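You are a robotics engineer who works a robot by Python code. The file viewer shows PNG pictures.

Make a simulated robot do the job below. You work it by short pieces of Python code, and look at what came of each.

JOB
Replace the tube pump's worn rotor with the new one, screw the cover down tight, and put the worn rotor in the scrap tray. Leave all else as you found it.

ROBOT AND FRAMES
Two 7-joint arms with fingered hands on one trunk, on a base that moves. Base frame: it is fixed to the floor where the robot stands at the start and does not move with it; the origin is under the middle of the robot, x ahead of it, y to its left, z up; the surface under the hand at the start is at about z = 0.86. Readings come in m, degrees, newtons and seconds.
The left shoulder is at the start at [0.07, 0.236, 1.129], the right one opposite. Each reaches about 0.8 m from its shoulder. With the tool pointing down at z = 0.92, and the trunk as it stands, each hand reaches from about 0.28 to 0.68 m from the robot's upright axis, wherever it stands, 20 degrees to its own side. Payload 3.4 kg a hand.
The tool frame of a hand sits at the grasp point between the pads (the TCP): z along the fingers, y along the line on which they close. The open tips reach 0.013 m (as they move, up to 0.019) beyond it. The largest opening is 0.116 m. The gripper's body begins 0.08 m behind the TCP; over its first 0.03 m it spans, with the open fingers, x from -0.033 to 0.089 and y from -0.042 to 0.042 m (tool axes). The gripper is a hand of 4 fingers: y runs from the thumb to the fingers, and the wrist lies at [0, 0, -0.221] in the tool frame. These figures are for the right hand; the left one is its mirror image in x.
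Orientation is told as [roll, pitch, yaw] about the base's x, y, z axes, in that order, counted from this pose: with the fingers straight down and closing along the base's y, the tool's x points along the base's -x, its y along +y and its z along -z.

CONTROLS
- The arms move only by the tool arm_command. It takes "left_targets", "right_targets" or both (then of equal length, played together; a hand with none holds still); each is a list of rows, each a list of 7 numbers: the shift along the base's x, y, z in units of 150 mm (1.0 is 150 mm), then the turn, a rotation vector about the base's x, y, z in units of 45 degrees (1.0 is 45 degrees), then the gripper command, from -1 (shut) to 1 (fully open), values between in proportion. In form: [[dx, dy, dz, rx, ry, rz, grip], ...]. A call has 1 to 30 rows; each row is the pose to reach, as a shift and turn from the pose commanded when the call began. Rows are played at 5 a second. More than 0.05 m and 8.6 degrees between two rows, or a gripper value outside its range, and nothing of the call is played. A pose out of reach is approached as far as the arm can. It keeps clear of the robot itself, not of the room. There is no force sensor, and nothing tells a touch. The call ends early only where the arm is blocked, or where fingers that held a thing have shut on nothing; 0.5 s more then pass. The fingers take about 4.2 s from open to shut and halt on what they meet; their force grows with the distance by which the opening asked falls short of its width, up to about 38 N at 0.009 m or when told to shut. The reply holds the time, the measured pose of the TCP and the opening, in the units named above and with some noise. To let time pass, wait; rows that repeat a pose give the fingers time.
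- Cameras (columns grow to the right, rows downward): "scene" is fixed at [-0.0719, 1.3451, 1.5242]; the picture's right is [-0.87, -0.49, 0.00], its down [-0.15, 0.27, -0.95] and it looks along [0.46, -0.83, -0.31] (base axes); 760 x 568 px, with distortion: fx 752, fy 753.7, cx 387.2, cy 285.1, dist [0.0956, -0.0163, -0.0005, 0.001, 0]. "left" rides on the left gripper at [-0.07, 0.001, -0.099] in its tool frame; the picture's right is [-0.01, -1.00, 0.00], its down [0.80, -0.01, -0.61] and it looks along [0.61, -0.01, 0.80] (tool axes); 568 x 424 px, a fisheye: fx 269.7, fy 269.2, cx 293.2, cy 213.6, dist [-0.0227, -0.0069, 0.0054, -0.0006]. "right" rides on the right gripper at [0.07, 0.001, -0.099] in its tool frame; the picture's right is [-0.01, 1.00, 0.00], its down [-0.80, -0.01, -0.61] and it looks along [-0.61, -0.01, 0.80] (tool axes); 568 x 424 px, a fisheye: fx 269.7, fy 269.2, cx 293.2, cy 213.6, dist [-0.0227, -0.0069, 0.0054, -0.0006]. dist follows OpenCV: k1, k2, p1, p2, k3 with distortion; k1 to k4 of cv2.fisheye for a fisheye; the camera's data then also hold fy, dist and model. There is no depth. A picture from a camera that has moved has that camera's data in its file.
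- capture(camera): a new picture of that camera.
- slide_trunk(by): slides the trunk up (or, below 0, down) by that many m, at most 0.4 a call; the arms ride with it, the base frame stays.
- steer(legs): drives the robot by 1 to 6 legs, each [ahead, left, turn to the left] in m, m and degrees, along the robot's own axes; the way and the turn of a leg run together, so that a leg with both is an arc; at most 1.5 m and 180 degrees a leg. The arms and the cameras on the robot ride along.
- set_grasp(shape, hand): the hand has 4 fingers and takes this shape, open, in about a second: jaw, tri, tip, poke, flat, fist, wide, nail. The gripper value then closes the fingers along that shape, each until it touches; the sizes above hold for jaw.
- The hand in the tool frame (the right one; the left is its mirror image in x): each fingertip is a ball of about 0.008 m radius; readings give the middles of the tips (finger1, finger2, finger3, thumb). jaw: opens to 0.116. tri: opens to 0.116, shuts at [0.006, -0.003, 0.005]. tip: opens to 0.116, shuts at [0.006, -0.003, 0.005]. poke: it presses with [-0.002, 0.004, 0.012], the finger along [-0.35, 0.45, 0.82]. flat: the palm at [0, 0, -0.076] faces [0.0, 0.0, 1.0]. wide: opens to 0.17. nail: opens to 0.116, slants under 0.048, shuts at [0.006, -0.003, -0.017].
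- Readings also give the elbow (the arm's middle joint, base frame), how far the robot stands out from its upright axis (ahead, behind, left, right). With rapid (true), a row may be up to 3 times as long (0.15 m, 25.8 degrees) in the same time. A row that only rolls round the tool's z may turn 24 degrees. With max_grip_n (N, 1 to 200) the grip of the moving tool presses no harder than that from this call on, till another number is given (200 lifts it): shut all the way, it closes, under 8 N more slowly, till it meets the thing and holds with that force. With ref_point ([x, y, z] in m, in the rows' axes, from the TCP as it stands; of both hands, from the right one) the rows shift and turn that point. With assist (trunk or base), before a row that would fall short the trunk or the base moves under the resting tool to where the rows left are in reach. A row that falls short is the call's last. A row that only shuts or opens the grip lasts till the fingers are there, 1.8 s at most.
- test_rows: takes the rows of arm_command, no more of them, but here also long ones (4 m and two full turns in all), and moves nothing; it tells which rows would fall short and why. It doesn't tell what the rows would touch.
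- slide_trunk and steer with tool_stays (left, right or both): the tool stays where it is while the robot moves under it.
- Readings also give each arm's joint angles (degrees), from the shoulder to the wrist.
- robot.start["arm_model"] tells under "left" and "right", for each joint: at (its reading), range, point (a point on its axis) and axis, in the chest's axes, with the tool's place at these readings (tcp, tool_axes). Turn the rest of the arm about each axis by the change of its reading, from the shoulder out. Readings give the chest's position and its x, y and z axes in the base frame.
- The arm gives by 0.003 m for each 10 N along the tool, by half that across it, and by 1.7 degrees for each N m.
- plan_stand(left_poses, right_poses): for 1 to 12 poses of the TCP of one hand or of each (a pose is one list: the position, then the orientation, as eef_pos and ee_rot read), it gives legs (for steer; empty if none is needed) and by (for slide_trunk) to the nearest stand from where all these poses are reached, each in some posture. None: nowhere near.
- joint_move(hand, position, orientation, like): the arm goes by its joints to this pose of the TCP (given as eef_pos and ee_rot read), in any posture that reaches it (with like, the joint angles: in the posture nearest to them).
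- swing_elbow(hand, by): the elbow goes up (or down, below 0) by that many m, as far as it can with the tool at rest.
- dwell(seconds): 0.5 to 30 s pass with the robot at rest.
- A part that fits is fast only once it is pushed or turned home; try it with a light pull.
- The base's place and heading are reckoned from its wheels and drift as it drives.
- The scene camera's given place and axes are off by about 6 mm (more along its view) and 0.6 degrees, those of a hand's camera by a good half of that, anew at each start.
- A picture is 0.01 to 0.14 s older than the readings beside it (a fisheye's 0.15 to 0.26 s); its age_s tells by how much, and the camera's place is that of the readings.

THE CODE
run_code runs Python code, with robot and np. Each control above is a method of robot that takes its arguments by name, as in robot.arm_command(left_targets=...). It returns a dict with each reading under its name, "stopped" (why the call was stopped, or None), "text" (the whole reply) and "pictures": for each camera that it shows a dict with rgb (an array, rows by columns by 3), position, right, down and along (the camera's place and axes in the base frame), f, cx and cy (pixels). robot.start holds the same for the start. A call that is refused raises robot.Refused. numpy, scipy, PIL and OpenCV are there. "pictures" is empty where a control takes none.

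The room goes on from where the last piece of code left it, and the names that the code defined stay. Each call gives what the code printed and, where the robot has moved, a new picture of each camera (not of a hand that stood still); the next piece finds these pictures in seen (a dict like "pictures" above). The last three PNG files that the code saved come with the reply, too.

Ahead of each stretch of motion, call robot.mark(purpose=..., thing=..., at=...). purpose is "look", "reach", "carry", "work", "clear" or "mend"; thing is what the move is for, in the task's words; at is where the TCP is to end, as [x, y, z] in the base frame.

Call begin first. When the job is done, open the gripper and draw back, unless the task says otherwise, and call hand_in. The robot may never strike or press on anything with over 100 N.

Request:
begin()

```text
The code runs in /workdir/runs/start0.
time_s: 0.0
left_eef_pos: [0.5101, 0.2556, 1.0859]
left_ee_rot: [0.0, 0.2, 0.1]
left_gripper_width: 0.1159
left_shape: jaw
left_fingertips: [[-0.0187, 0.0658, 0.0047], [0.0191, 0.0664, 0.0051], [0.0194, -0.0663, 0.0051], [-0.0189, -0.0659, 0.0052]]
left_joint angles: [101.1, 44.7, -73.1, 82.4, -85.0, 115.3, -50.0]
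left_elbow: [0.2771, 0.4104, 1.178]
right_eef_pos: [0.5576, -0.1237, 1.1909]
right_ee_rot: [0.0, 0.0, 0.0]
right_gripper_width: 0.1159
right_shape: jaw
right_fingertips: [[0.0191, 0.0663, 0.0048], [-0.0185, 0.0657, 0.0049], [-0.019, -0.0664, 0.0045], [0.0193, -0.0652, 0.0058]]
right_joint angles: [123.1, 4.7, -98.4, 30.7, 112.3, -115.1, -61.3]
right_elbow: [0.302, -0.2283, 1.2769]
trunk travel left (down, up): [-0.635, 0.305]
robot x, y, heading: [-0.003, 0.0017, -0.0]
stands out: [0.605, 0.263, 0.482, 0.297]
chest position: [0.0043, 0.0004, 1.1284]
chest axes: [[1.0, 0.0, -0.0033], [0.0, 1.0, -0.0007], [0.0033, 0.0007, 1.0]]
at 0 s; pictures: scene, right, left
```

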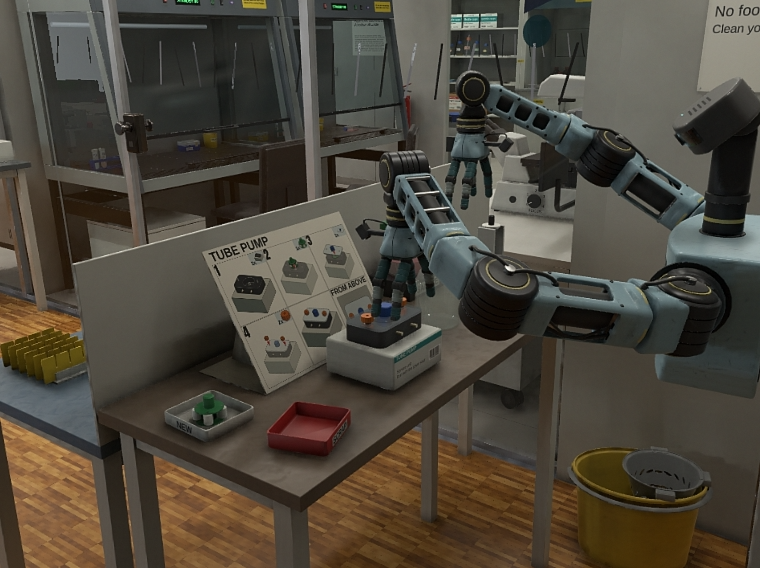

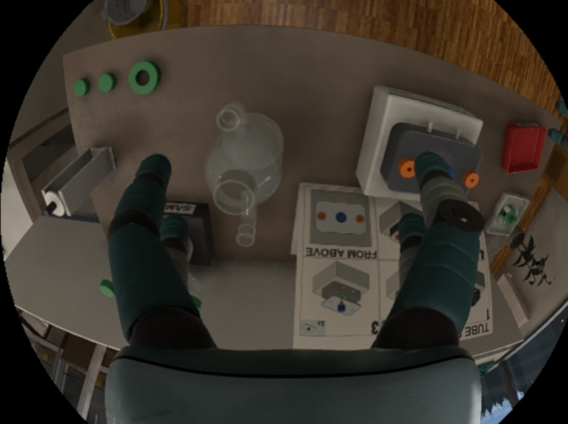

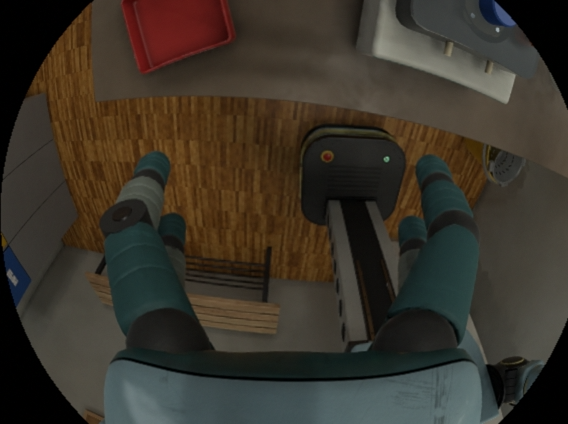

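```python
from PIL import Image
import cv2, json
S=robot.start
print(S.keys())
for k,v in S['pictures'].items():
    print(k,{a:(b if a!='rgb' else b.shape) for a,b in v.items()})
print(S['arm_model'])
def crop(p,box,s,name,rot=0):
    im=Image.fromarray(p['rgb'] if isinstance(p,dict) else p).crop(box)
    im=im.resize((int(im.width*s),int(im.height*s)),Image.LANCZOS)
    if rot: im=im.rotate(rot,expand=True)
    im.save(name)
crop(S['pictures']['scene'],(190,200,400,400),5,'a.png')
crop(S['pictures']['right'],(280,70,550,360),4,'b.png',180)
crop(S['pictures']['scene'],(150,280,470,470),4,'c.png')
```

```text
dict_keys(['stopped', 'text', 'time_s', 'left_eef_pos', 'left_ee_rot', 'left_gripper_width', 'left_shape', 'left_fingertips', 'left_joint angles', 'left_elbow', 'right_eef_pos', 'right_ee_rot', 'right_gripper_width', 'right_shape', 'right_fingertips', 'right_joint angles', 'right_elbow', 'trunk travel left (down, up)', 'robot x, y, heading', 'stands out', 'chest position', 'chest axes', 'pictures', 'arm_model'])
scene {'position': array([-0.0719,  1.3451,  1.5242]), 'right': array([-0.8735, -0.4868,  0.    ]), 'down': array([-0.1528,  0.2741, -0.9495]), 'along': array([ 0.4622, -0.8294, -0.3138]), 'f': 752.0, 'cx': 387.2, 'cy': 285.1, 'fy': 753.7, 'dist': array([ 0.0956, -0.0163, -0.0005,  0.001 ,  0.    ]), 'model': 'radial', 'age_s': 0.028, 'rgb': (568, 760, 3)}
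right {'position': array([ 0.4875, -0.1224,  1.2896]), 'right': array([ 0.0085,  1.    , -0.0011]), 'down': array([ 0.7953, -0.0061,  0.6062]), 'along': array([ 0.6061, -0.0061, -0.7953]), 'f': 269.7, 'cx': 293.2, 'cy': 213.6, 'fy': 269.2, 'dist': array([-0.0227, -0.0069,  0.0054, -0.0006]), 'model': 'fisheye', 'age_s': 0.201, 'rgb': (424, 568, 3)}
left {'position': array([0.5791, 0.2566, 1.1857]), 'right': array([ 9.6e-03, -1.0e+00,  4.0e-04]), 'down': array([-0.7951, -0.0073,  0.6064]), 'along': array([-0.6064, -0.0062, -0.7952]), 'f': 269.7, 'cx': 293.2, 'cy': 213.6, 'fy': 269.2, 'dist': array([-0.0227, -0.0069,  0.0054, -0.0006]), 'model': 'fisheye', 'age_s': 0.235, 'rgb': (424, 568, 3)}
{'left': {'at': [101.06, 44.74, -73.13, 82.41, -84.99, 115.27, -50.03], 'range': [[-66.0, 170.0], [-23.0, 147.0], [-147.0, 147.0], [2.0, 144.0], [-164.0, 164.0], [-115.0, 115.0], [-172.0, 172.0]], 'point': [[0.0663, 0.1683, 0.0004], [0.0663, 0.2352, 0.0005], [0.1234, 0.293, 0.0119], [0.2741, 0.4082, 0.0504], [0.3587, 0.3744, 0.0946], [0.5013, 0.2544, 0.1834], [0.5016, 0.2545, 0.1284]], 'axis': [[0.0, -1.0, -0.0007], [-0.1951, -0.0007, 0.9808], [-0.6967, -0.7038, -0.1391], [0.387, -0.2054, -0.8989], [-0.6908, 0.5812, -0.4302], [0.6423, 0.7665, 0.0041], [-0.0055, -0.0008, 1.0]], 'slides': [False, False, False, False, False, False, False], 'tcp': [0.5025, 0.2546, -0.038], 'tool_axes': [[-1.0, -0.0002, -0.0055], [-0.0002, 1.0, 0.0008], [0.0055, 0.0008, -1.0]]}, 'right': {'at': [123.05, 4.67, -98.36, 30.73, 112.33, -115.15, -61.33], 'range': [[-66.0, 170.0], [-23.0, 147.0], [-147.0, 147.0], [2.0, 144.0], [-164.0, 164.0], [-115.0, 115.0], [-172.0, 172.0]], 'point': [[0.0663, -0.17, 0.0002], [0.0663, -0.2369, 0.0001], [0.1347, -0.2436, 0.045], [0.2985, -0.231, 0.1473], [0.3839, -0.2144, 0.199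], [0.5473, -0.1249, 0.2879], [0.5477, -0.1249, 0.2329]], 'axis': [[0.0, -1.0, -0.0007], [0.5482, 0.0006, -0.8364], [0.8336, -0.0818, 0.5463], [-0.5324, 0.1442, 0.8341], [0.7917, 0.4336, 0.4304], [0.4794, -0.8776, 0.0023], [0.0064, 0.0009, -1.0]], 'slides': [False, False, False, False, False, False, False], 'tcp': [0.5487, -0.1247, 0.0664], 'tool_axes': [[-1.0, 0.0003, -0.0064], [0.0003, 1.0, 0.0009], [0.0064, 0.0009, -1.0]]}}
at 0 s; pictures: a.png, b.png, c.png
```

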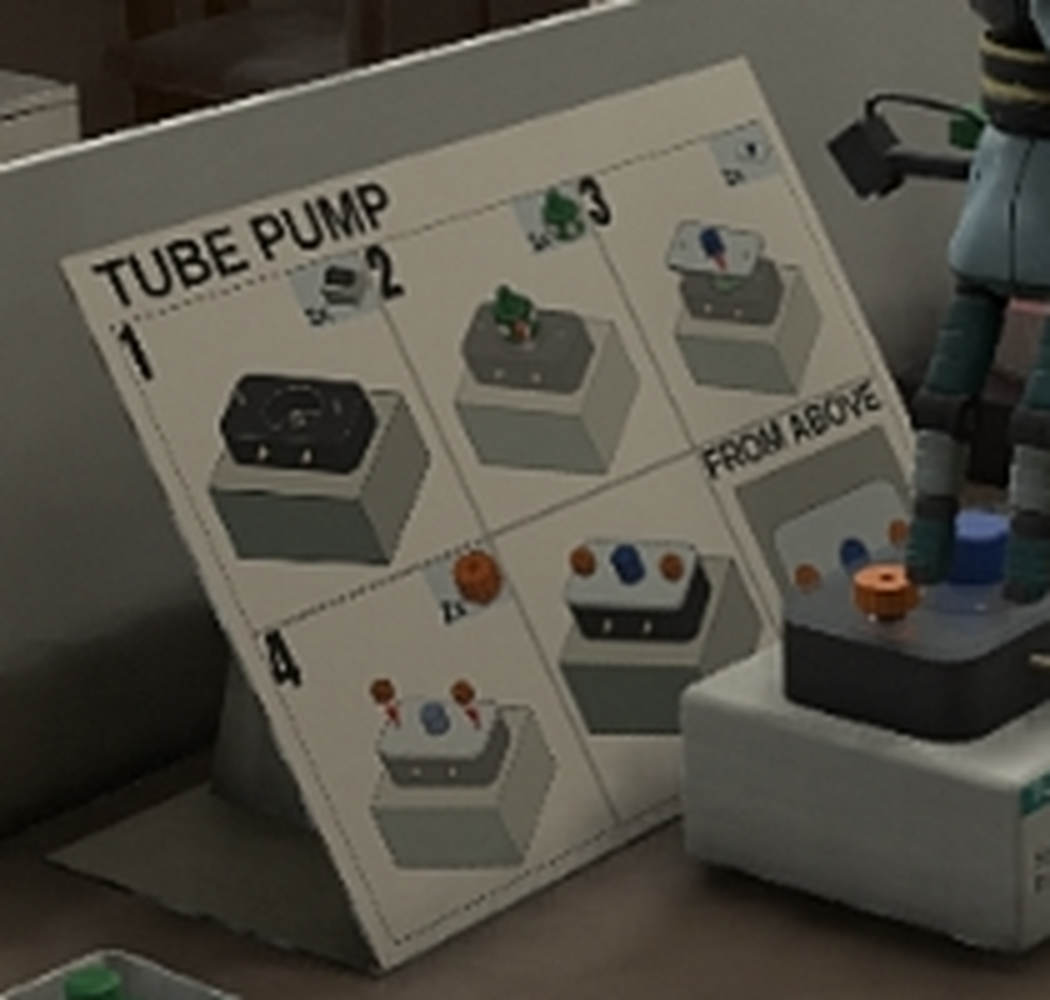

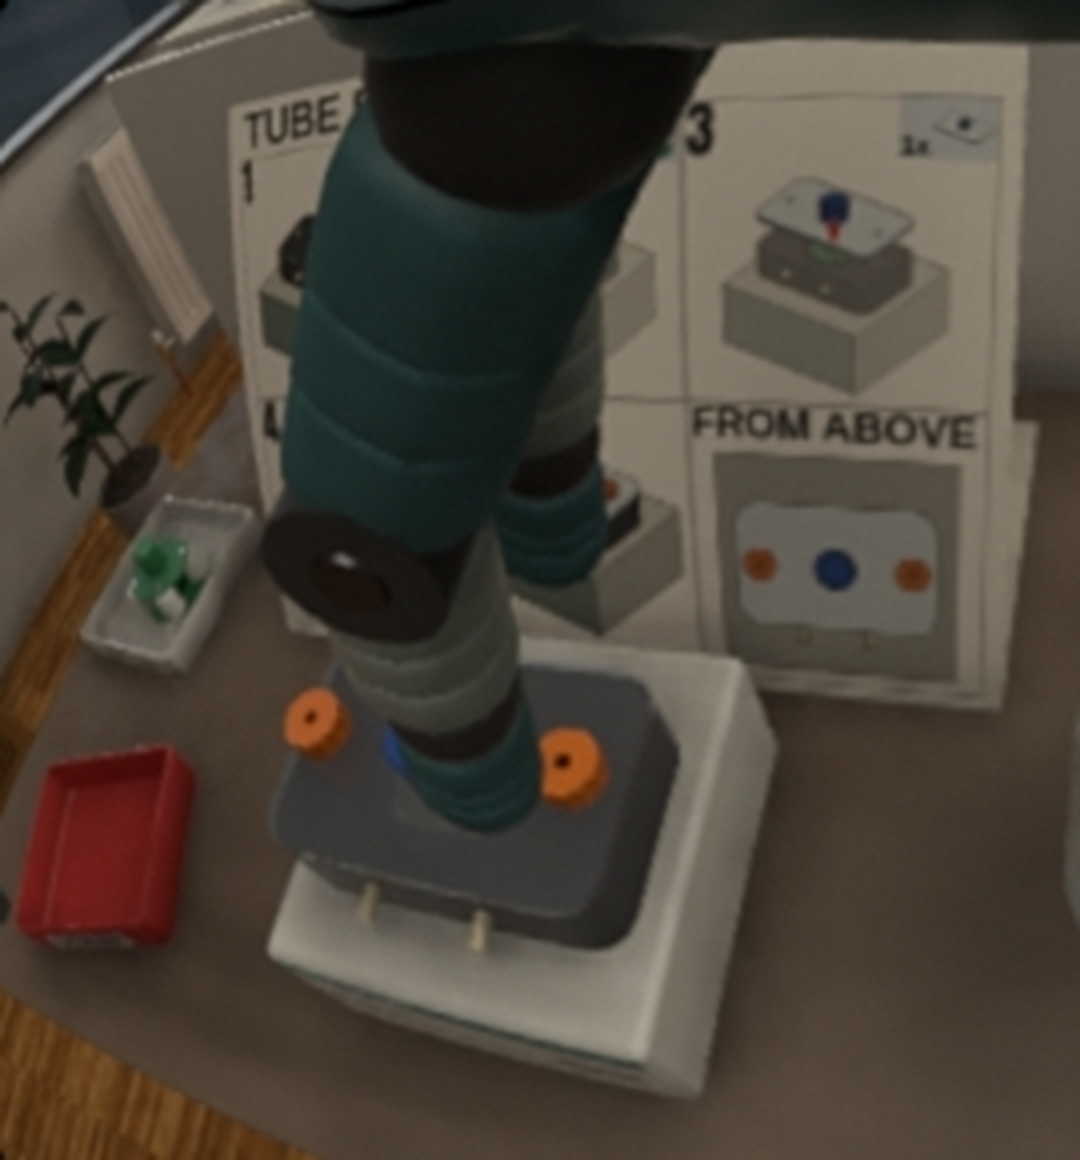

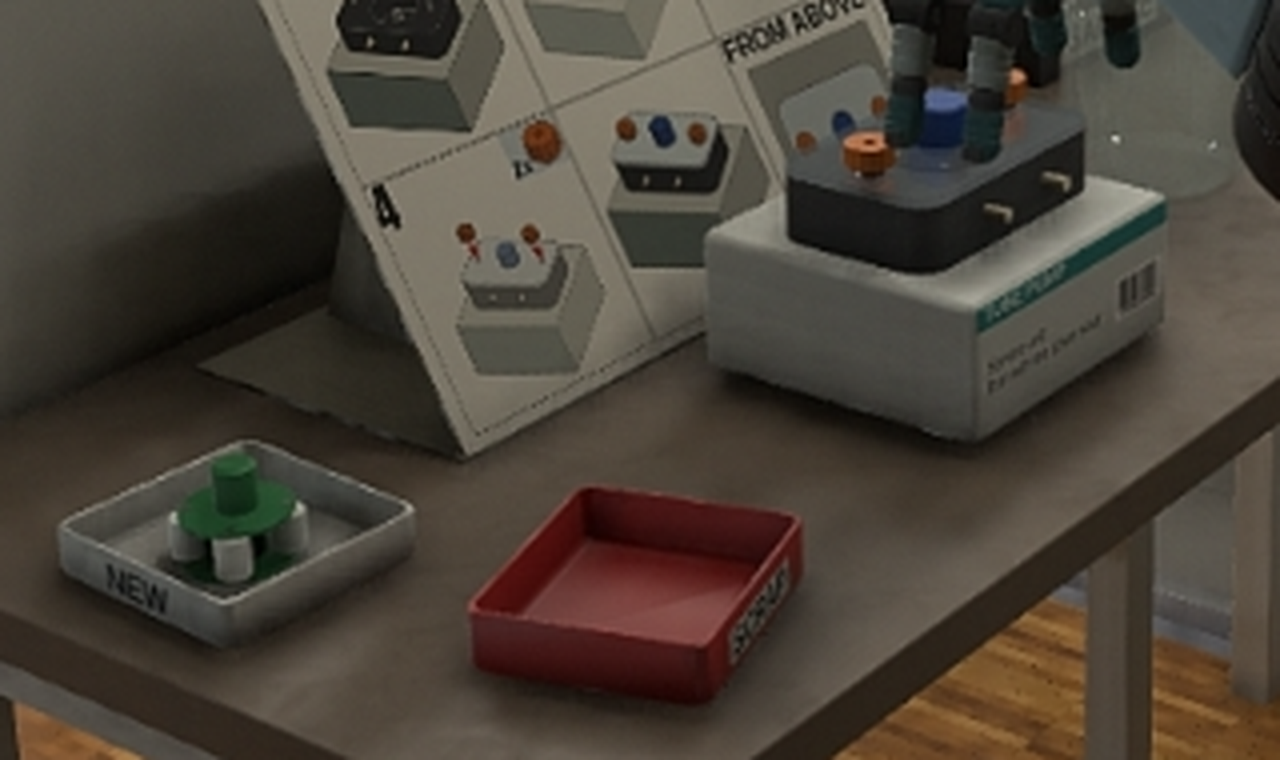

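```python
from scipy.spatial.transform import Rotation as Rot
from scipy.optimize import least_squares
def Kof(p): return np.array([[p['f'],0,p['cx']],[0,p['fy'],p['cy']],[0,0,1.]])
def Rof(p):
    R=np.stack([p['right'],p['down'],p['along']],1); u,s,vt=np.linalg.svd(R); return u@vt
def rays(p,uv):
    uv=np.array(uv,float).reshape(-1,1,2)
    if p['model']=='fisheye':
        x=(uv[:,0,0]-p['cx'])/p['f']; y=(uv[:,0,1]-p['cy'])/p['fy']; td=np.hypot(x,y); t=td.copy(); k=p['dist']
        for i in range(20): t=td/(1+k[0]*t**2+k[1]*t**4+k[2]*t**6+k[3]*t**8)
        s=np.sin(t)/np.maximum(td,1e-9); d=np.stack([x*s,y*s,np.cos(t)],1)
    else:
        n=cv2.undistortPoints(uv,Kof(p),np.array(p['dist'])).reshape(-1,2); d=np.c_[n,np.ones(len(n))]; d/=np.linalg.norm(d,axis=1)[:,None]
    return d@Rof(p).T
def proj(p,P):
    P=np.array(P,float).reshape(-1,3); c=(P-p['position'])@Rof(p); k=p['dist']
    if p['model']=='fisheye':
        r=np.hypot(c[:,0],c[:,1]); t=np.arctan2(r,c[:,2]); td=t*(1+k[0]*t**2+k[1]*t**4+k[2]*t**6+k[3]*t**8); s=td/np.maximum(r,1e-12)
        return np.stack([c[:,0]*s*p['f']+p['cx'],c[:,1]*s*p['fy']+p['cy']],1)
    x=c[:,0]/c[:,2]; y=c[:,1]/c[:,2]; r2=x*x+y*y; g=1+k[0]*r2+k[1]*r2**2+k[4]*r2**3
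    xd=x*g+2*k[2]*x*y+k[3]*(r2+2*x*x); yd=y*g+k[2]*(r2+2*y*y)+2*k[3]*x*y
    return np.stack([xd*p['f']+p['cx'],yd*p['fy']+p['cy']],1)
def onz(p,uv,z):
    d=rays(p,uv); t=(z-p['position'][2])/d[:,2]; return p['position']+d*t[:,None]
def tri(obs):
    A=np.zeros((3,3));b=np.zeros(3);L=[]
    for p,uv in obs:
        d=rays(p,uv)[0];M=np.eye(3)-np.outer(d,d);A+=M;b+=M@p['position'];L.append((M,p['position']))
    X=np.linalg.solve(A,b); return X,[round(float(np.linalg.norm(M@(X-o))),4) for M,o in L]
def avg(cam,n=6):
    ps=[robot.capture(camera=cam)['pictures'][cam] for i in range(n)]
    p=dict(ps[-1]); p['rgb']=np.mean([q['rgb'].astype(float) for q in ps],0).round().astype(np.uint8)
    for k in ['position','right','down','along']: p[k]=np.mean([q[k] for q in ps],0)
    return p
def gcrop(p,box,s,name,step=10,gain=1.0,pts=None,gamma=1.0):
    a=p['rgb'][box[1]:box[3],box[0]:box[2]].astype(float)
    a=np.clip(255*(np.clip(a*gain,0,255)/255)**gamma,0,255).astype(np.uint8)
    a=cv2.resize(a,None,fx=s,fy=s,interpolation=cv2.INTER_CUBIC)
    for x in range(-(-box[0]//step)*step,box[2],step):
        X=int((x-box[0]+.5)*s); cv2.line(a,(X,0),(X,8),(255,255,0),1); cv2.putText(a,str(x),(X-12,20),0,.4,(255,255,0),1)
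        for y in range(-(-box[1]//step)*step,box[3],step):
            Y=int((y-box[1]+.5)*s); cv2.circle(a,(X,Y),1,(255,255,0),-1)
    for y in range(-(-box[1]//step)*step,box[3],step):
        Y=int((y-box[1]+.5)*s); cv2.putText(a,str(y),(2,Y+4),0,.4,(255,255,0),1)
    if pts is not None:
        for u,v in pts: cv2.circle(a,(int((u-box[0]+.5)*s),int((v-box[1]+.5)*s)),1,(0,255,255),-1)
    Image.fromarray(a).save(name)
def ortho(p,c,z,half,res,name=None,gain=1.0,step=0.02,gamma=1.0):
    # picture: up = +x, left = +y
    n=int(2*half/res); ii,jj=np.mgrid[0:n,0:n]
    P=np.stack([c[0]+half-ii*res,c[1]+half-jj*res,np.full(ii.shape,z)],-1).reshape(-1,3)
    uv=proj(p,P).reshape(n,n,2).astype(np.float32)
    a=cv2.remap(p['rgb'],uv[...,0],uv[...,1],cv2.INTER_CUBIC)
    a=np.clip(255*(np.clip(a*float(gain),0,255)/255)**gamma,0,255).astype(np.uint8)
    if name:
        b=a.copy()
        for x in np.arange(np.ceil((c[0]-half)/step)*step,c[0]+half,step):
            Y=int((c[0]+half-x)/res); cv2.putText(b,'%.3f'%x,(2,Y+4),0,.4,(255,255,0),1)
            for y in np.arange(np.ceil((c[1]-half)/step)*step,c[1]+half,step):
                cv2.circle(b,(int((c[1]+half-y)/res),Y),1,(255,255,0),-1)
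        for y in np.arange(np.ceil((c[1]-half)/step)*step,c[1]+half,step):
            cv2.putText(b,'%.3f'%y,(int((c[1]+half-y)/res)-18,12),0,.4,(255,255,0),1)
        Image.fromarray(b).save(name)
    return a
np.set_printoptions(precision=4,suppress=True)
sc0=avg('scene',8); r0=avg('right',8); l0=avg('left',8)
gcrop(sc0,(315,285,455,400),8,'a.png',gain=1.4)
gcrop(r0,(345,75,555,245),6,'b.png',gain=1.4)
gcrop(l0,(345,0,555,115),6,'c.png',gain=1.6)
```

```text
at 0 s; pictures: a.png, b.png, c.png
```

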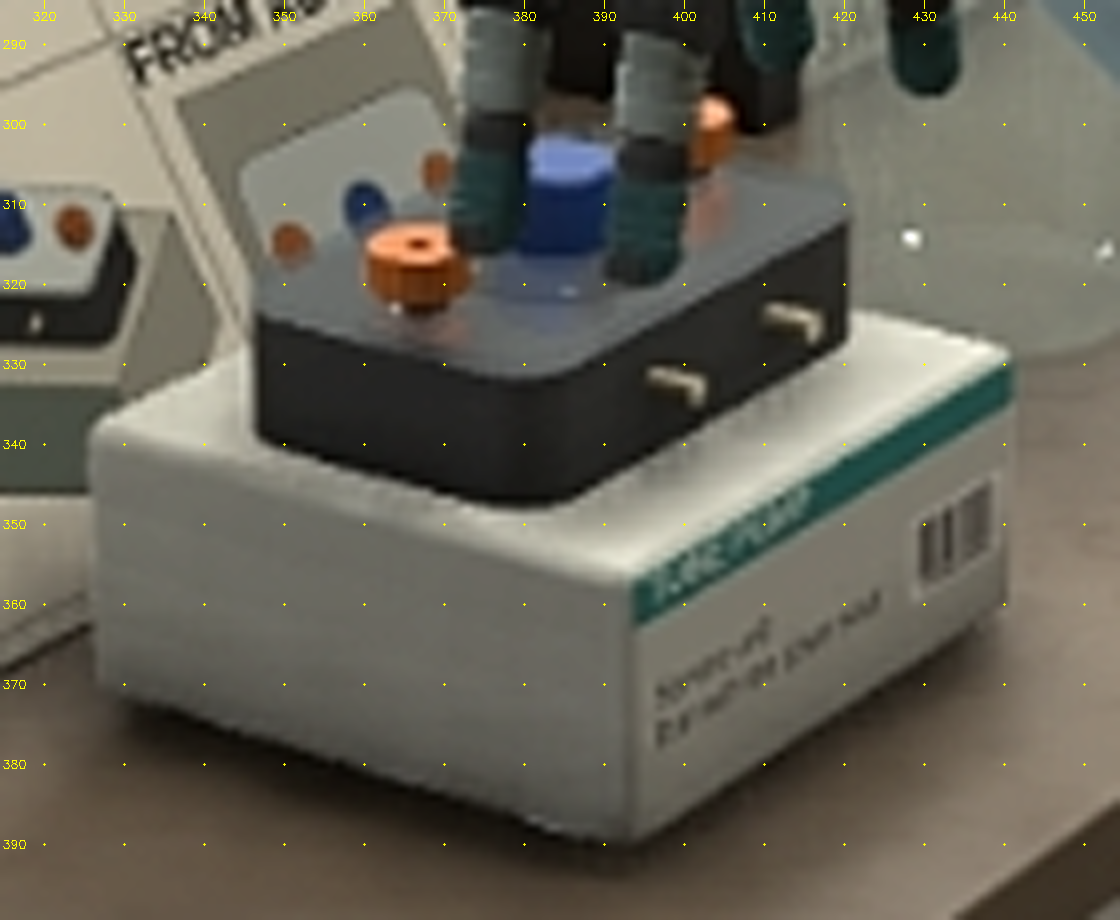

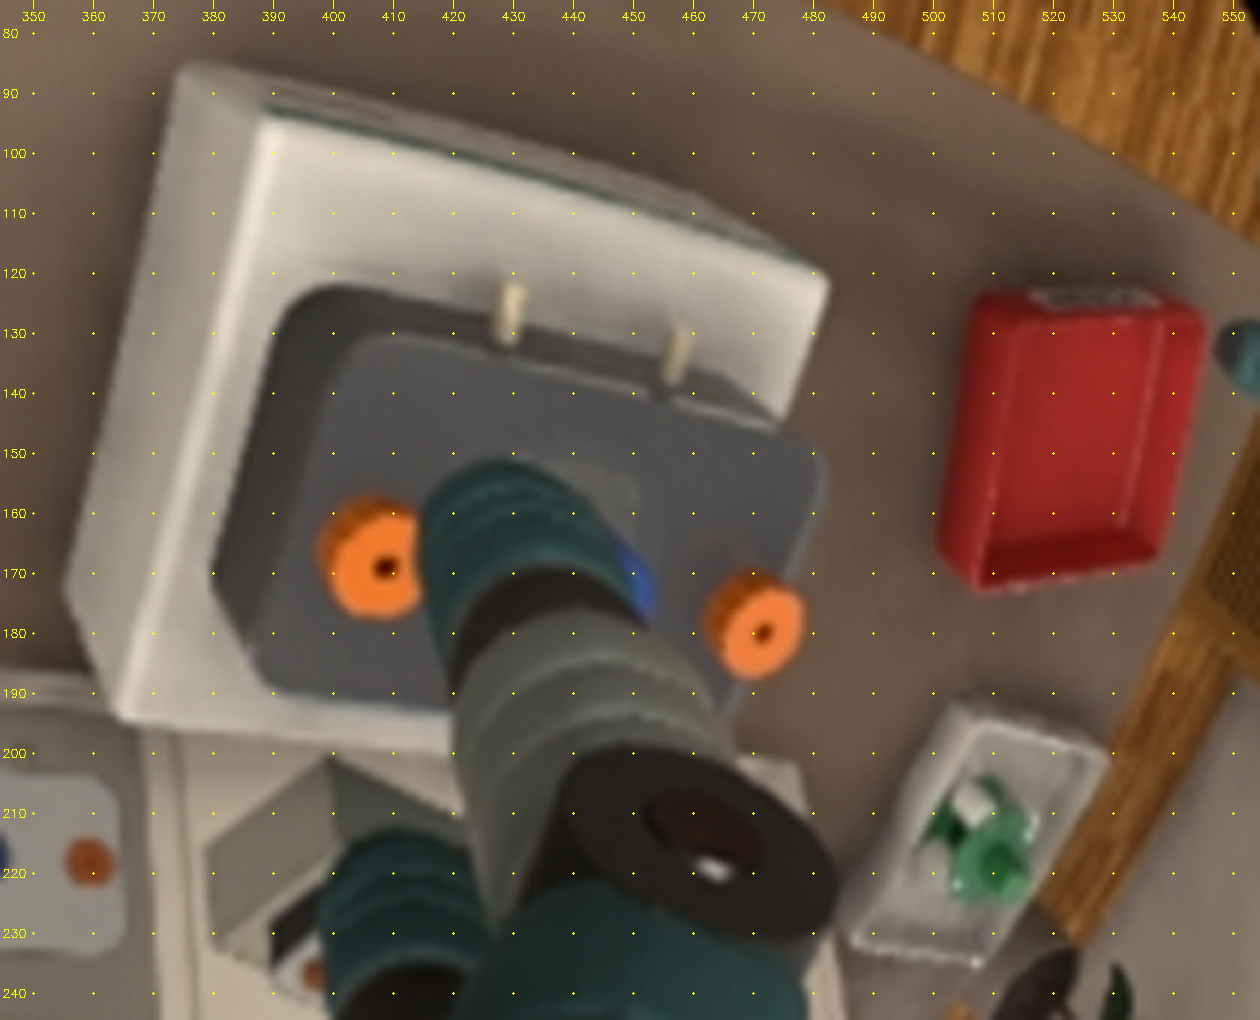

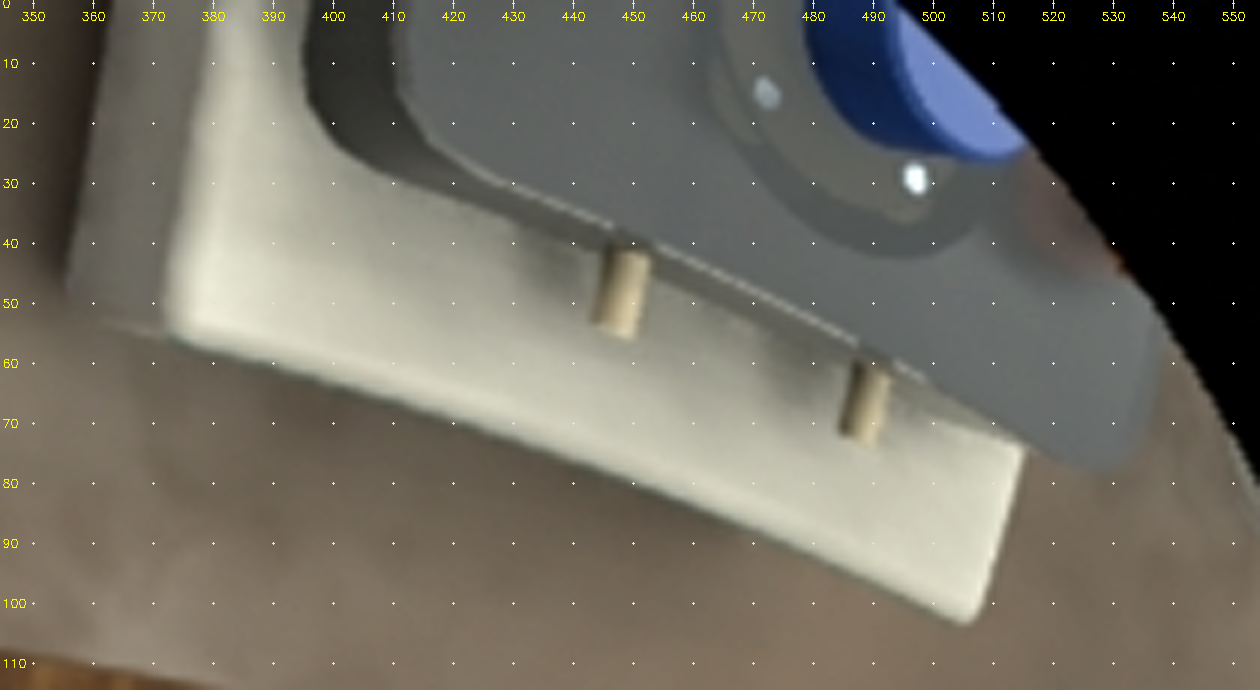

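```python
print('nutL',tri([(sc0,(366.7,315)),(r0,(471.7,179.8))]))
print('nutR',tri([(sc0,(400.3,298.5)),(r0,(408.7,169))]))
print('tubeL',tri([(sc0,(401.8,333)),(r0,(458.5,129)),(l0,(447,54.5))]),tri([(r0,(458.5,129)),(l0,(447,54.5))]))
print('tubeR',tri([(sc0,(416.3,325)),(r0,(430,122)),(l0,(487.5,72.5))]),tri([(r0,(430,122)),(l0,(487.5,72.5))]))
print('cornL',tri([(sc0,(393.5,356.5)),(r0,(482.5,120.5)),(l0,(372,56))]),tri([(r0,(482.5,120.5)),(l0,(372,56))]))
print('cornR',tri([(sc0,(441,329)),(r0,(388,93.5)),(l0,(507,104))]),tri([(r0,(388,93.5)),(l0,(507,104))]))
print('knob',tri([(sc0,(385,304.5)),(l0,(508,12))]))
print('rotor',tri([(sc0,(208.3,395.5)),(r0,(513,221))]))
ortho(r0,(0.6,0.1),0.86,0.55,0.001,'a.png',1.5,0.1)
ortho(sc0,(0.6,0.2),0.86,0.45,0.001,'b.png',1.5,0.1)
gcrop(sc0,(160,380,260,445),12,'c.png',gain=1.8)
```

```text
nutL (array([0.6487, 0.1374, 0.9975]), [0.0008, 0.0008])
nutR (array([0.6348, 0.0234, 1.0004]), [0.0019, 0.0019])
tubeL (array([0.5842, 0.1161, 0.9607]), [0.0047, 0.0024, 0.0045]) (array([0.5864, 0.1182, 0.9562]), [0.0012, 0.0012])
tubeR (array([0.5791, 0.0638, 0.9608]), [0.0053, 0.0028, 0.0048]) (array([0.5815, 0.0659, 0.9566]), [0.0015, 0.0015])
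cornL (array([0.5687, 0.1801, 0.9378]), [0.0052, 0.0038, 0.0053]) (array([0.5709, 0.1832, 0.9314]), [0.0022, 0.0022])
cornR (array([0.5506, 0.004 , 0.9374]), [0.0048, 0.0029, 0.0038]) (array([0.5526, 0.0055, 0.9341]), [0.0016, 0.0016])
knob (array([0.637 , 0.0886, 1.005 ]), [0.0032, 0.0032])
rotor (array([0.8117, 0.4215, 0.9037]), [0.0022, 0.0022])
at 0 s; pictures: a.png, b.png, c.png
```

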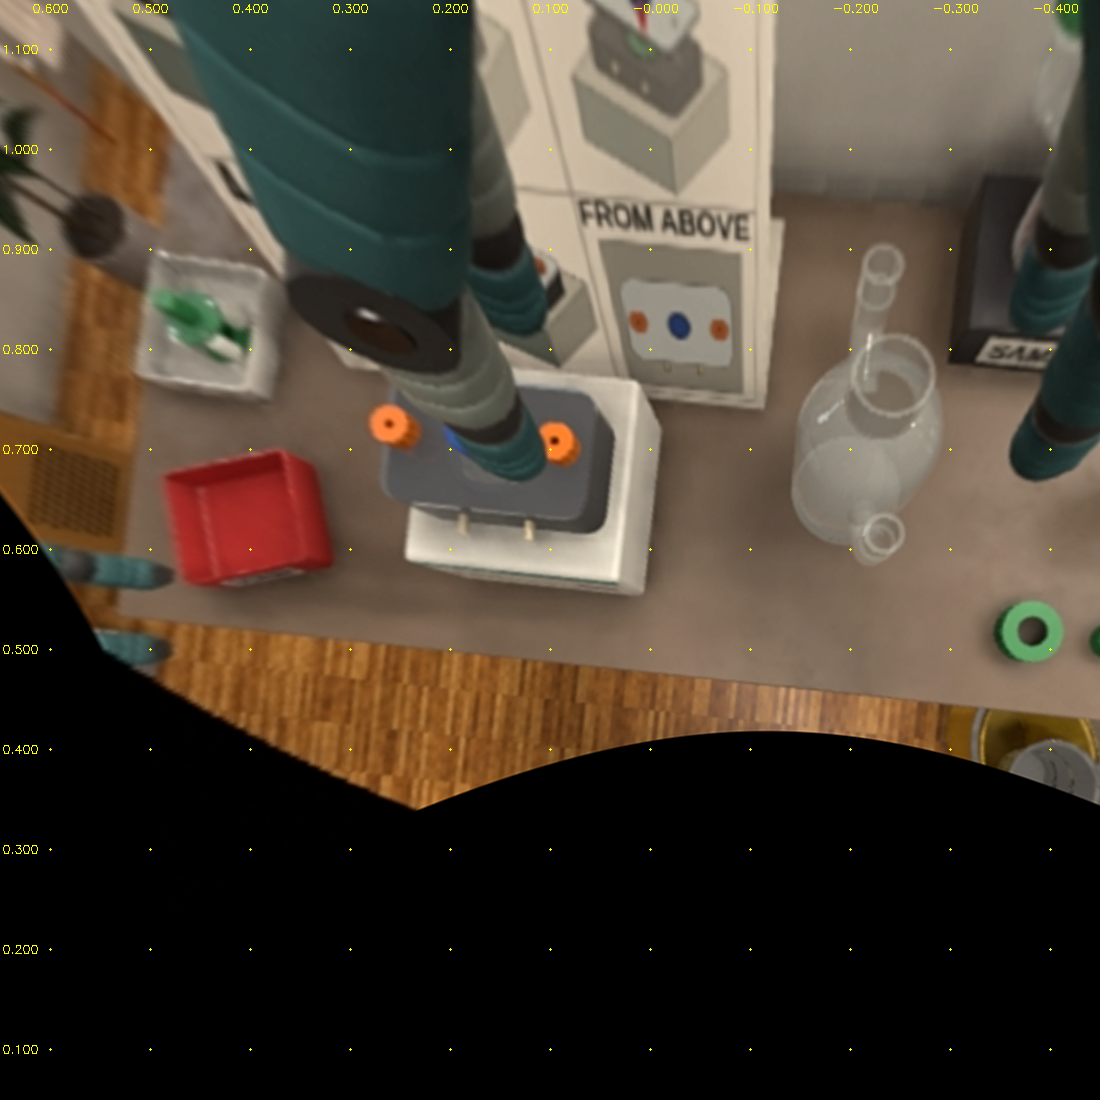

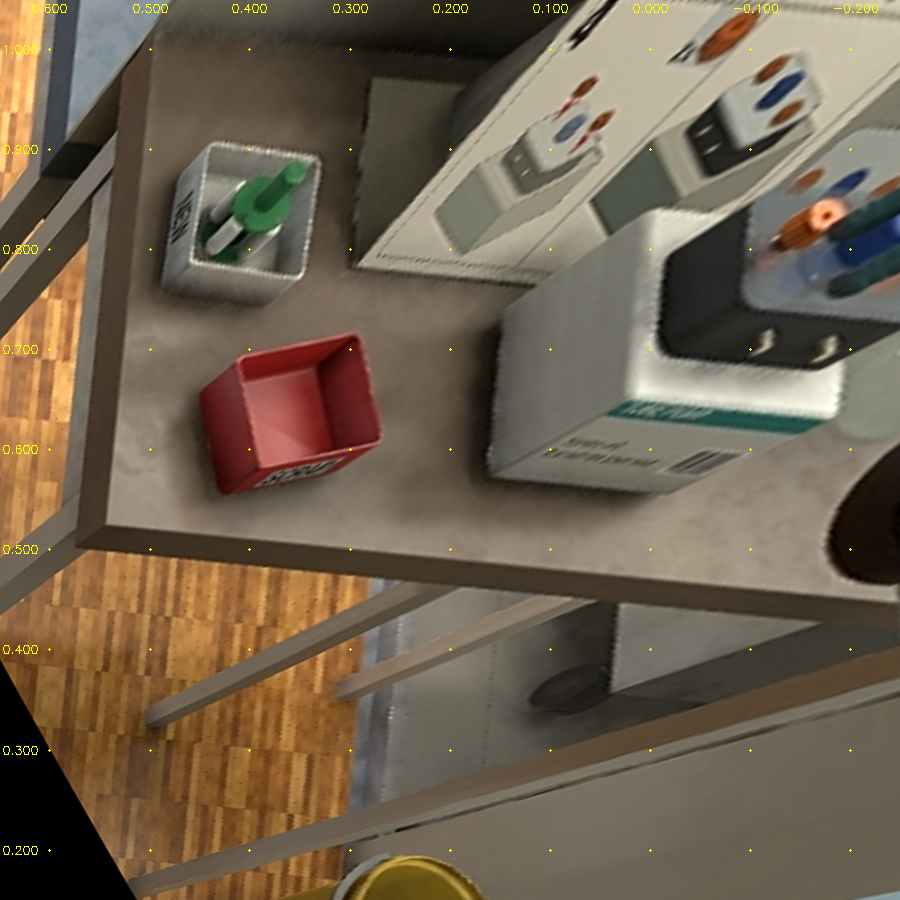

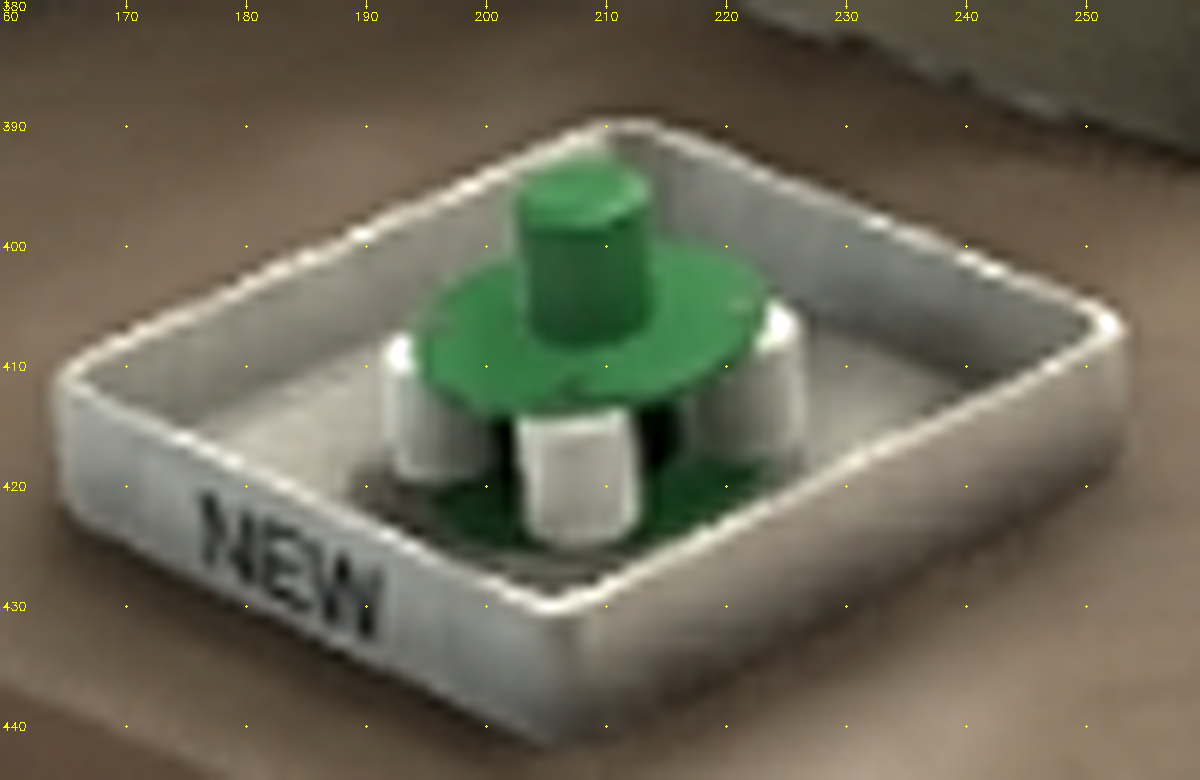

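```python
AM=S['arm_model']
def fk(hand,q,chest=None,axes=np.eye(3),full=False):
    m=AM[hand]; R=np.eye(3); t=np.zeros(3); pts=[]
    for i in range(7):
        a=np.array(m['axis'][i]); a=a/np.linalg.norm(a); p=np.array(m['point'][i])
        pts.append(R@p+t)
        Ri=Rot.from_rotvec(a*np.radians(q[i]-m['at'][i])).as_matrix()
        t=R@(p-Ri@p)+t; R=R@Ri
    P=R@np.array(m['tcp'])+t; T=R@np.array(m['tool_axes']).T
    A=np.array(axes).T; c=np.zeros(3) if chest is None else np.array(chest)
    if full: return A@P+c,A@T,np.array(pts)@A.T+c
    return A@P+c,A@T
R0=np.diag([-1.,1,-1])
def Rtool(rpy): return Rot.from_euler('xyz',rpy,degrees=True).as_matrix()@R0
def ik(hand,P,rpy,chest,q0):
    lo,hi=np.array(AM[hand]['range']).T; T=Rtool(rpy); q0=np.clip(q0,lo+1,hi-1)
    def f(q):
        p,R=fk(hand,q,chest); return np.r_[(p-P)*1000,Rot.from_matrix(R@T.T).as_rotvec()*300,(q-q0)[:6]*0.003]
    r=least_squares(f,q0,bounds=(lo,hi)); return r.x.round(0),round(np.linalg.norm(r.fun[:6]),2),fk(hand,r.x,chest,full=True)[2][3].round(2)
for chest in [(0.20,0.12,1.28),(0.20,0.12,1.33),(0.18,0.12,1.30)]:
    print(chest)
    for h,P in [('left',(0.649,0.137,0.99)),('left',(0.64,0.08,1.08)),('left',(0.635,0.023,0.99)),('left',(0.815,0.42,0.89)),('left',(0.62,0.38,0.89)),('right',(0.635,0.023,0.99)),('right',(0.649,0.137,0.99)),('right',(0.64,0.08,1.08)),('right',(0.56,-0.08,0.87))]:
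        print(h,P,*ik(h,np.array(P),[0,0,0],chest,AM[h]['at']))
print(robot.plan_stand(left_poses=[[0.815,0.42,0.89,0,0,0],[0.64,0.08,0.99,0,0,0],[0.64,0.08,1.08,0,0,0],[0.62,0.38,0.89,0,0,0]],right_poses=[[0.635,0.023,0.99,0,0,0],[0.649,0.137,0.99,0,0,0],[0.64,0.08,1.08,0,0,0],[0.56,-0.08,0.87,0,0,0]]))
ortho(l0,(0.1,0.05),0.3,0.5,0.001,'a.png',1.8,0.1)
print(onz(sc0,[(655,378),(690,388)],0.95))
```

```text
(0.2, 0.12, 1.28)
left (0.649, 0.137, 0.99) [  78.   19.  -88.   91. -101.   88.  -18.] 0.0 [0.53 0.42 1.23]
left (0.64, 0.08, 1.08) [ 87.   8. -83.  85. -93.  96. -14.] 0.0 [0.54 0.37 1.27]
left (0.635, 0.023, 0.99) [  79.   -4.  -90.   72. -101.   88.  -14.] 0.0 [0.53 0.31 1.23]
left (0.815, 0.42, 0.89) [ 71.  17. -84.  21. -97.  74. -86.] 0.0 [0.52 0.41 1.2 ]
left (0.62, 0.38, 0.89) [  67.   60.  -93.  106. -108.   71.  -41.] 0.0 [0.41 0.58 1.22]
right (0.635, 0.023, 0.99) [  98.   32. -111.  104.   92.  -72.  -20.] 0.0 [ 0.51 -0.24  1.3 ]
right (0.649, 0.137, 0.99) [  94.   10. -108.   85.   96.  -74.  -16.] 0.0 [ 0.54 -0.14  1.29]
right (0.64, 0.08, 1.08) [ 104.   23. -102.   98.  102.  -82.  -18.] 0.0 [ 0.52 -0.2   1.34]
right (0.56, -0.08, 0.87) [  89.   50. -126.  117.   71.  -58.  -18.] 0.0 [ 0.46 -0.31  1.26]
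(0.2, 0.12, 1.33)
left (0.649, 0.137, 0.99) [  73.   18.  -91.   88. -106.   83.  -19.] 0.0 [0.52 0.41 1.25]
left (0.64, 0.08, 1.08) [ 82.   9. -86.  85. -98.  92. -14.] 0.0 [0.54 0.37 1.3 ]
left (0.635, 0.023, 0.99) [  74.   -5.  -93.   68. -104.   83.  -16.] 0.0 [0.53 0.3  1.26]
left (0.815, 0.42, 0.89) [  66.   12.  -69.   11. -110.   69.  -91.] 12.0 [0.52 0.39 1.23]
left (0.62, 0.38, 0.89) [  62.   56.  -95.  100. -111.   66.  -41.] 0.0 [0.42 0.57 1.25]
right (0.635, 0.023, 0.99) [  93.   30. -114.  101.   88.  -67.  -19.] 0.0 [ 0.52 -0.23  1.33]
right (0.649, 0.137, 0.99) [  89.    8. -111.   82.   93.  -69.  -17.] 0.0 [ 0.54 -0.13  1.32]
right (0.64, 0.08, 1.08) [ 100.   22. -106.   98.   98.  -77.  -17.] 0.0 [ 0.53 -0.2   1.37]
right (0.56, -0.08, 0.87) [  82.   46. -127.  110.   67.  -53.  -16.] 0.0 [ 0.47 -0.3   1.28]
(0.18, 0.12, 1.3)
left (0.649, 0.137, 0.99) [  76.   17.  -89.   84. -103.   86.  -22.] 0.0 [0.51 0.41 1.24]
left (0.64, 0.08, 1.08) [ 85.   7. -84.  80. -95.  94. -18.] 0.0 [0.52 0.36 1.28]
left (0.635, 0.023, 0.99) [  77.   -6.  -90.   64. -102.   85.  -19.] 0.0 [0.51 0.3  1.24]
left (0.815, 0.42, 0.89) [  69.   12.  -70.   11. -110.   71.  -91.] 18.86 [0.51 0.38 1.21]
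left (0.62, 0.38, 0.89) [  65.   56.  -93.   99. -108.   70.  -43.] 0.0 [0.41 0.57 1.23]
right (0.635, 0.023, 0.99) [  95.   30. -112.   98.   92.  -70.  -23.] 0.0 [ 0.5  -0.23  1.31]
right (0.649, 0.137, 0.99) [  92.    7. -109.   78.   96.  -72.  -20.] 0.0 [ 0.52 -0.12  1.3 ]
right (0.64, 0.08, 1.08) [ 102.   21. -104.   93.  101.  -80.  -21.] 0.0 [ 0.51 -0.19  1.35]
right (0.56, -0.08, 0.87) [  86.   47. -125.  110.   72.  -56.  -20.] 0.0 [ 0.45 -0.3   1.27]
{'stopped': None, 'text': 'legs: [[0.3, 0.15, 0.0]]\nby: 0.1', 'legs': [[0.3, 0.15, 0.0]], 'by': 0.1, 'pictures': {}}
[[0.1111 0.0518 0.95  ]
 [0.0529 0.0633 0.95  ]]
at 0 s; pictures: scene, a.png
```

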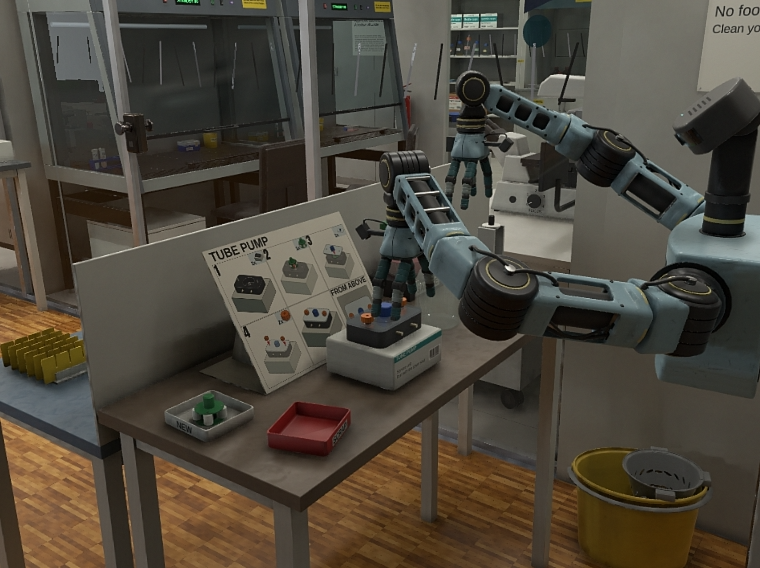

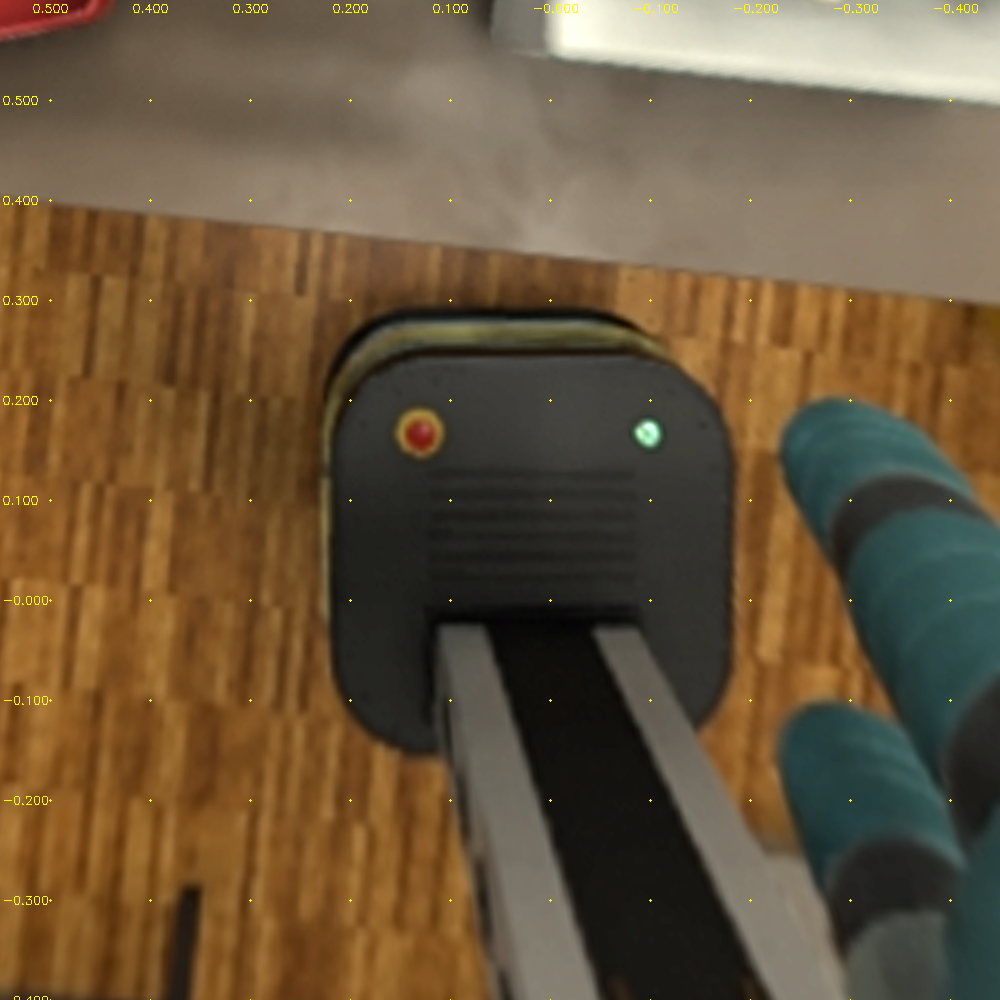

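```python
robot.mark(purpose="reach",thing="tube pump",at=[0.74,0.395,1.205])
r=robot.slide_trunk(by=0.12,tool_stays='right'); print(r['stopped'],r['left_eef_pos'],r['right_eef_pos'])
r=robot.steer(legs=[[0.23,0.14,0]],tool_stays='right'); print(r['text'])
```

```text
None [0.5094, 0.256, 1.2063] [0.5553, -0.1236, 1.1906]
time_s: 8.7
left_eef_pos: [0.7456, 0.4018, 1.207]
left_ee_rot: [0.0, 0.2, 0.0]
left_gripper_width: 0.1159
left_shape: jaw
left_fingertips: [[-0.0187, 0.0658, 0.0047], [0.0191, 0.0664, 0.0051], [0.0194, -0.0663, 0.0051], [-0.0189, -0.0659, 0.0052]]
left_joint angles: [101.4, 44.8, -73.7, 82.3, -84.7, 115.0, -50.1]
left_elbow: [0.5155, 0.5535, 1.3009]
right_eef_pos: [0.5623, -0.1188, 1.1908]
right_ee_rot: [0.0, 0.1, -0.1]
right_gripper_width: 0.1159
right_shape: jaw
right_fingertips: [[0.0191, 0.0663, 0.0048], [-0.0185, 0.0657, 0.0049], [-0.019, -0.0664, 0.0045], [0.0193, -0.0652, 0.0058]]
right_joint angles: [126.9, 74.7, -94.0, 128.7, 118.1, -107.9, -31.8]
right_elbow: [0.3877, -0.3472, 1.3075]
trunk travel left (down, up): [-0.755, 0.185]
robot x, y, heading: [0.2376, 0.1457, -0.4]
stands out: [0.605, 0.263, 0.48, 0.558]
chest position: [0.2405, 0.1462, 1.2486]
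chest axes: [[1.0, -0.0017, -0.0022], [0.0017, 1.0, 0.0003], [0.0022, -0.0003, 1.0]]
at 9 s; pictures: scene, right, left
```

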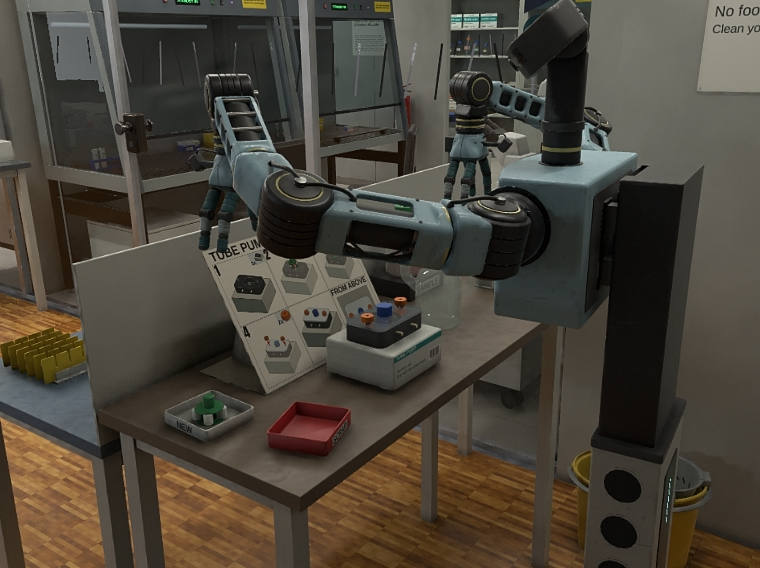

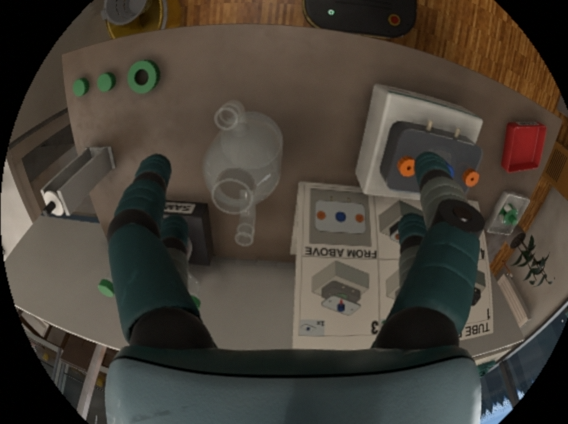

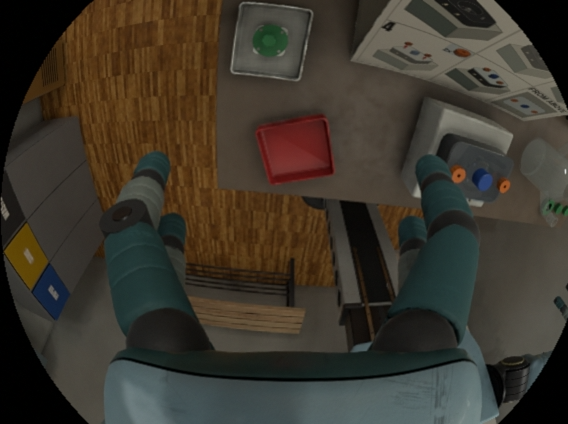

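```python
sc1=avg('scene',8); r1=avg('right',8); l1=avg('left',8)
print(r1['position'],l1['position'])
gcrop(sc1,(340,285,430,355),12,'a.png',gain=1.4)
gcrop(l1,(395,90,535,215),8,'b.png',gain=1.5)
gcrop(l1,(225,0,320,90),11,'c.png',gain=1.8)
```

```text
[ 0.4932 -0.1159  1.2901] [0.8169 0.403  1.3056]
at 9 s; pictures: a.png, b.png, c.png
```

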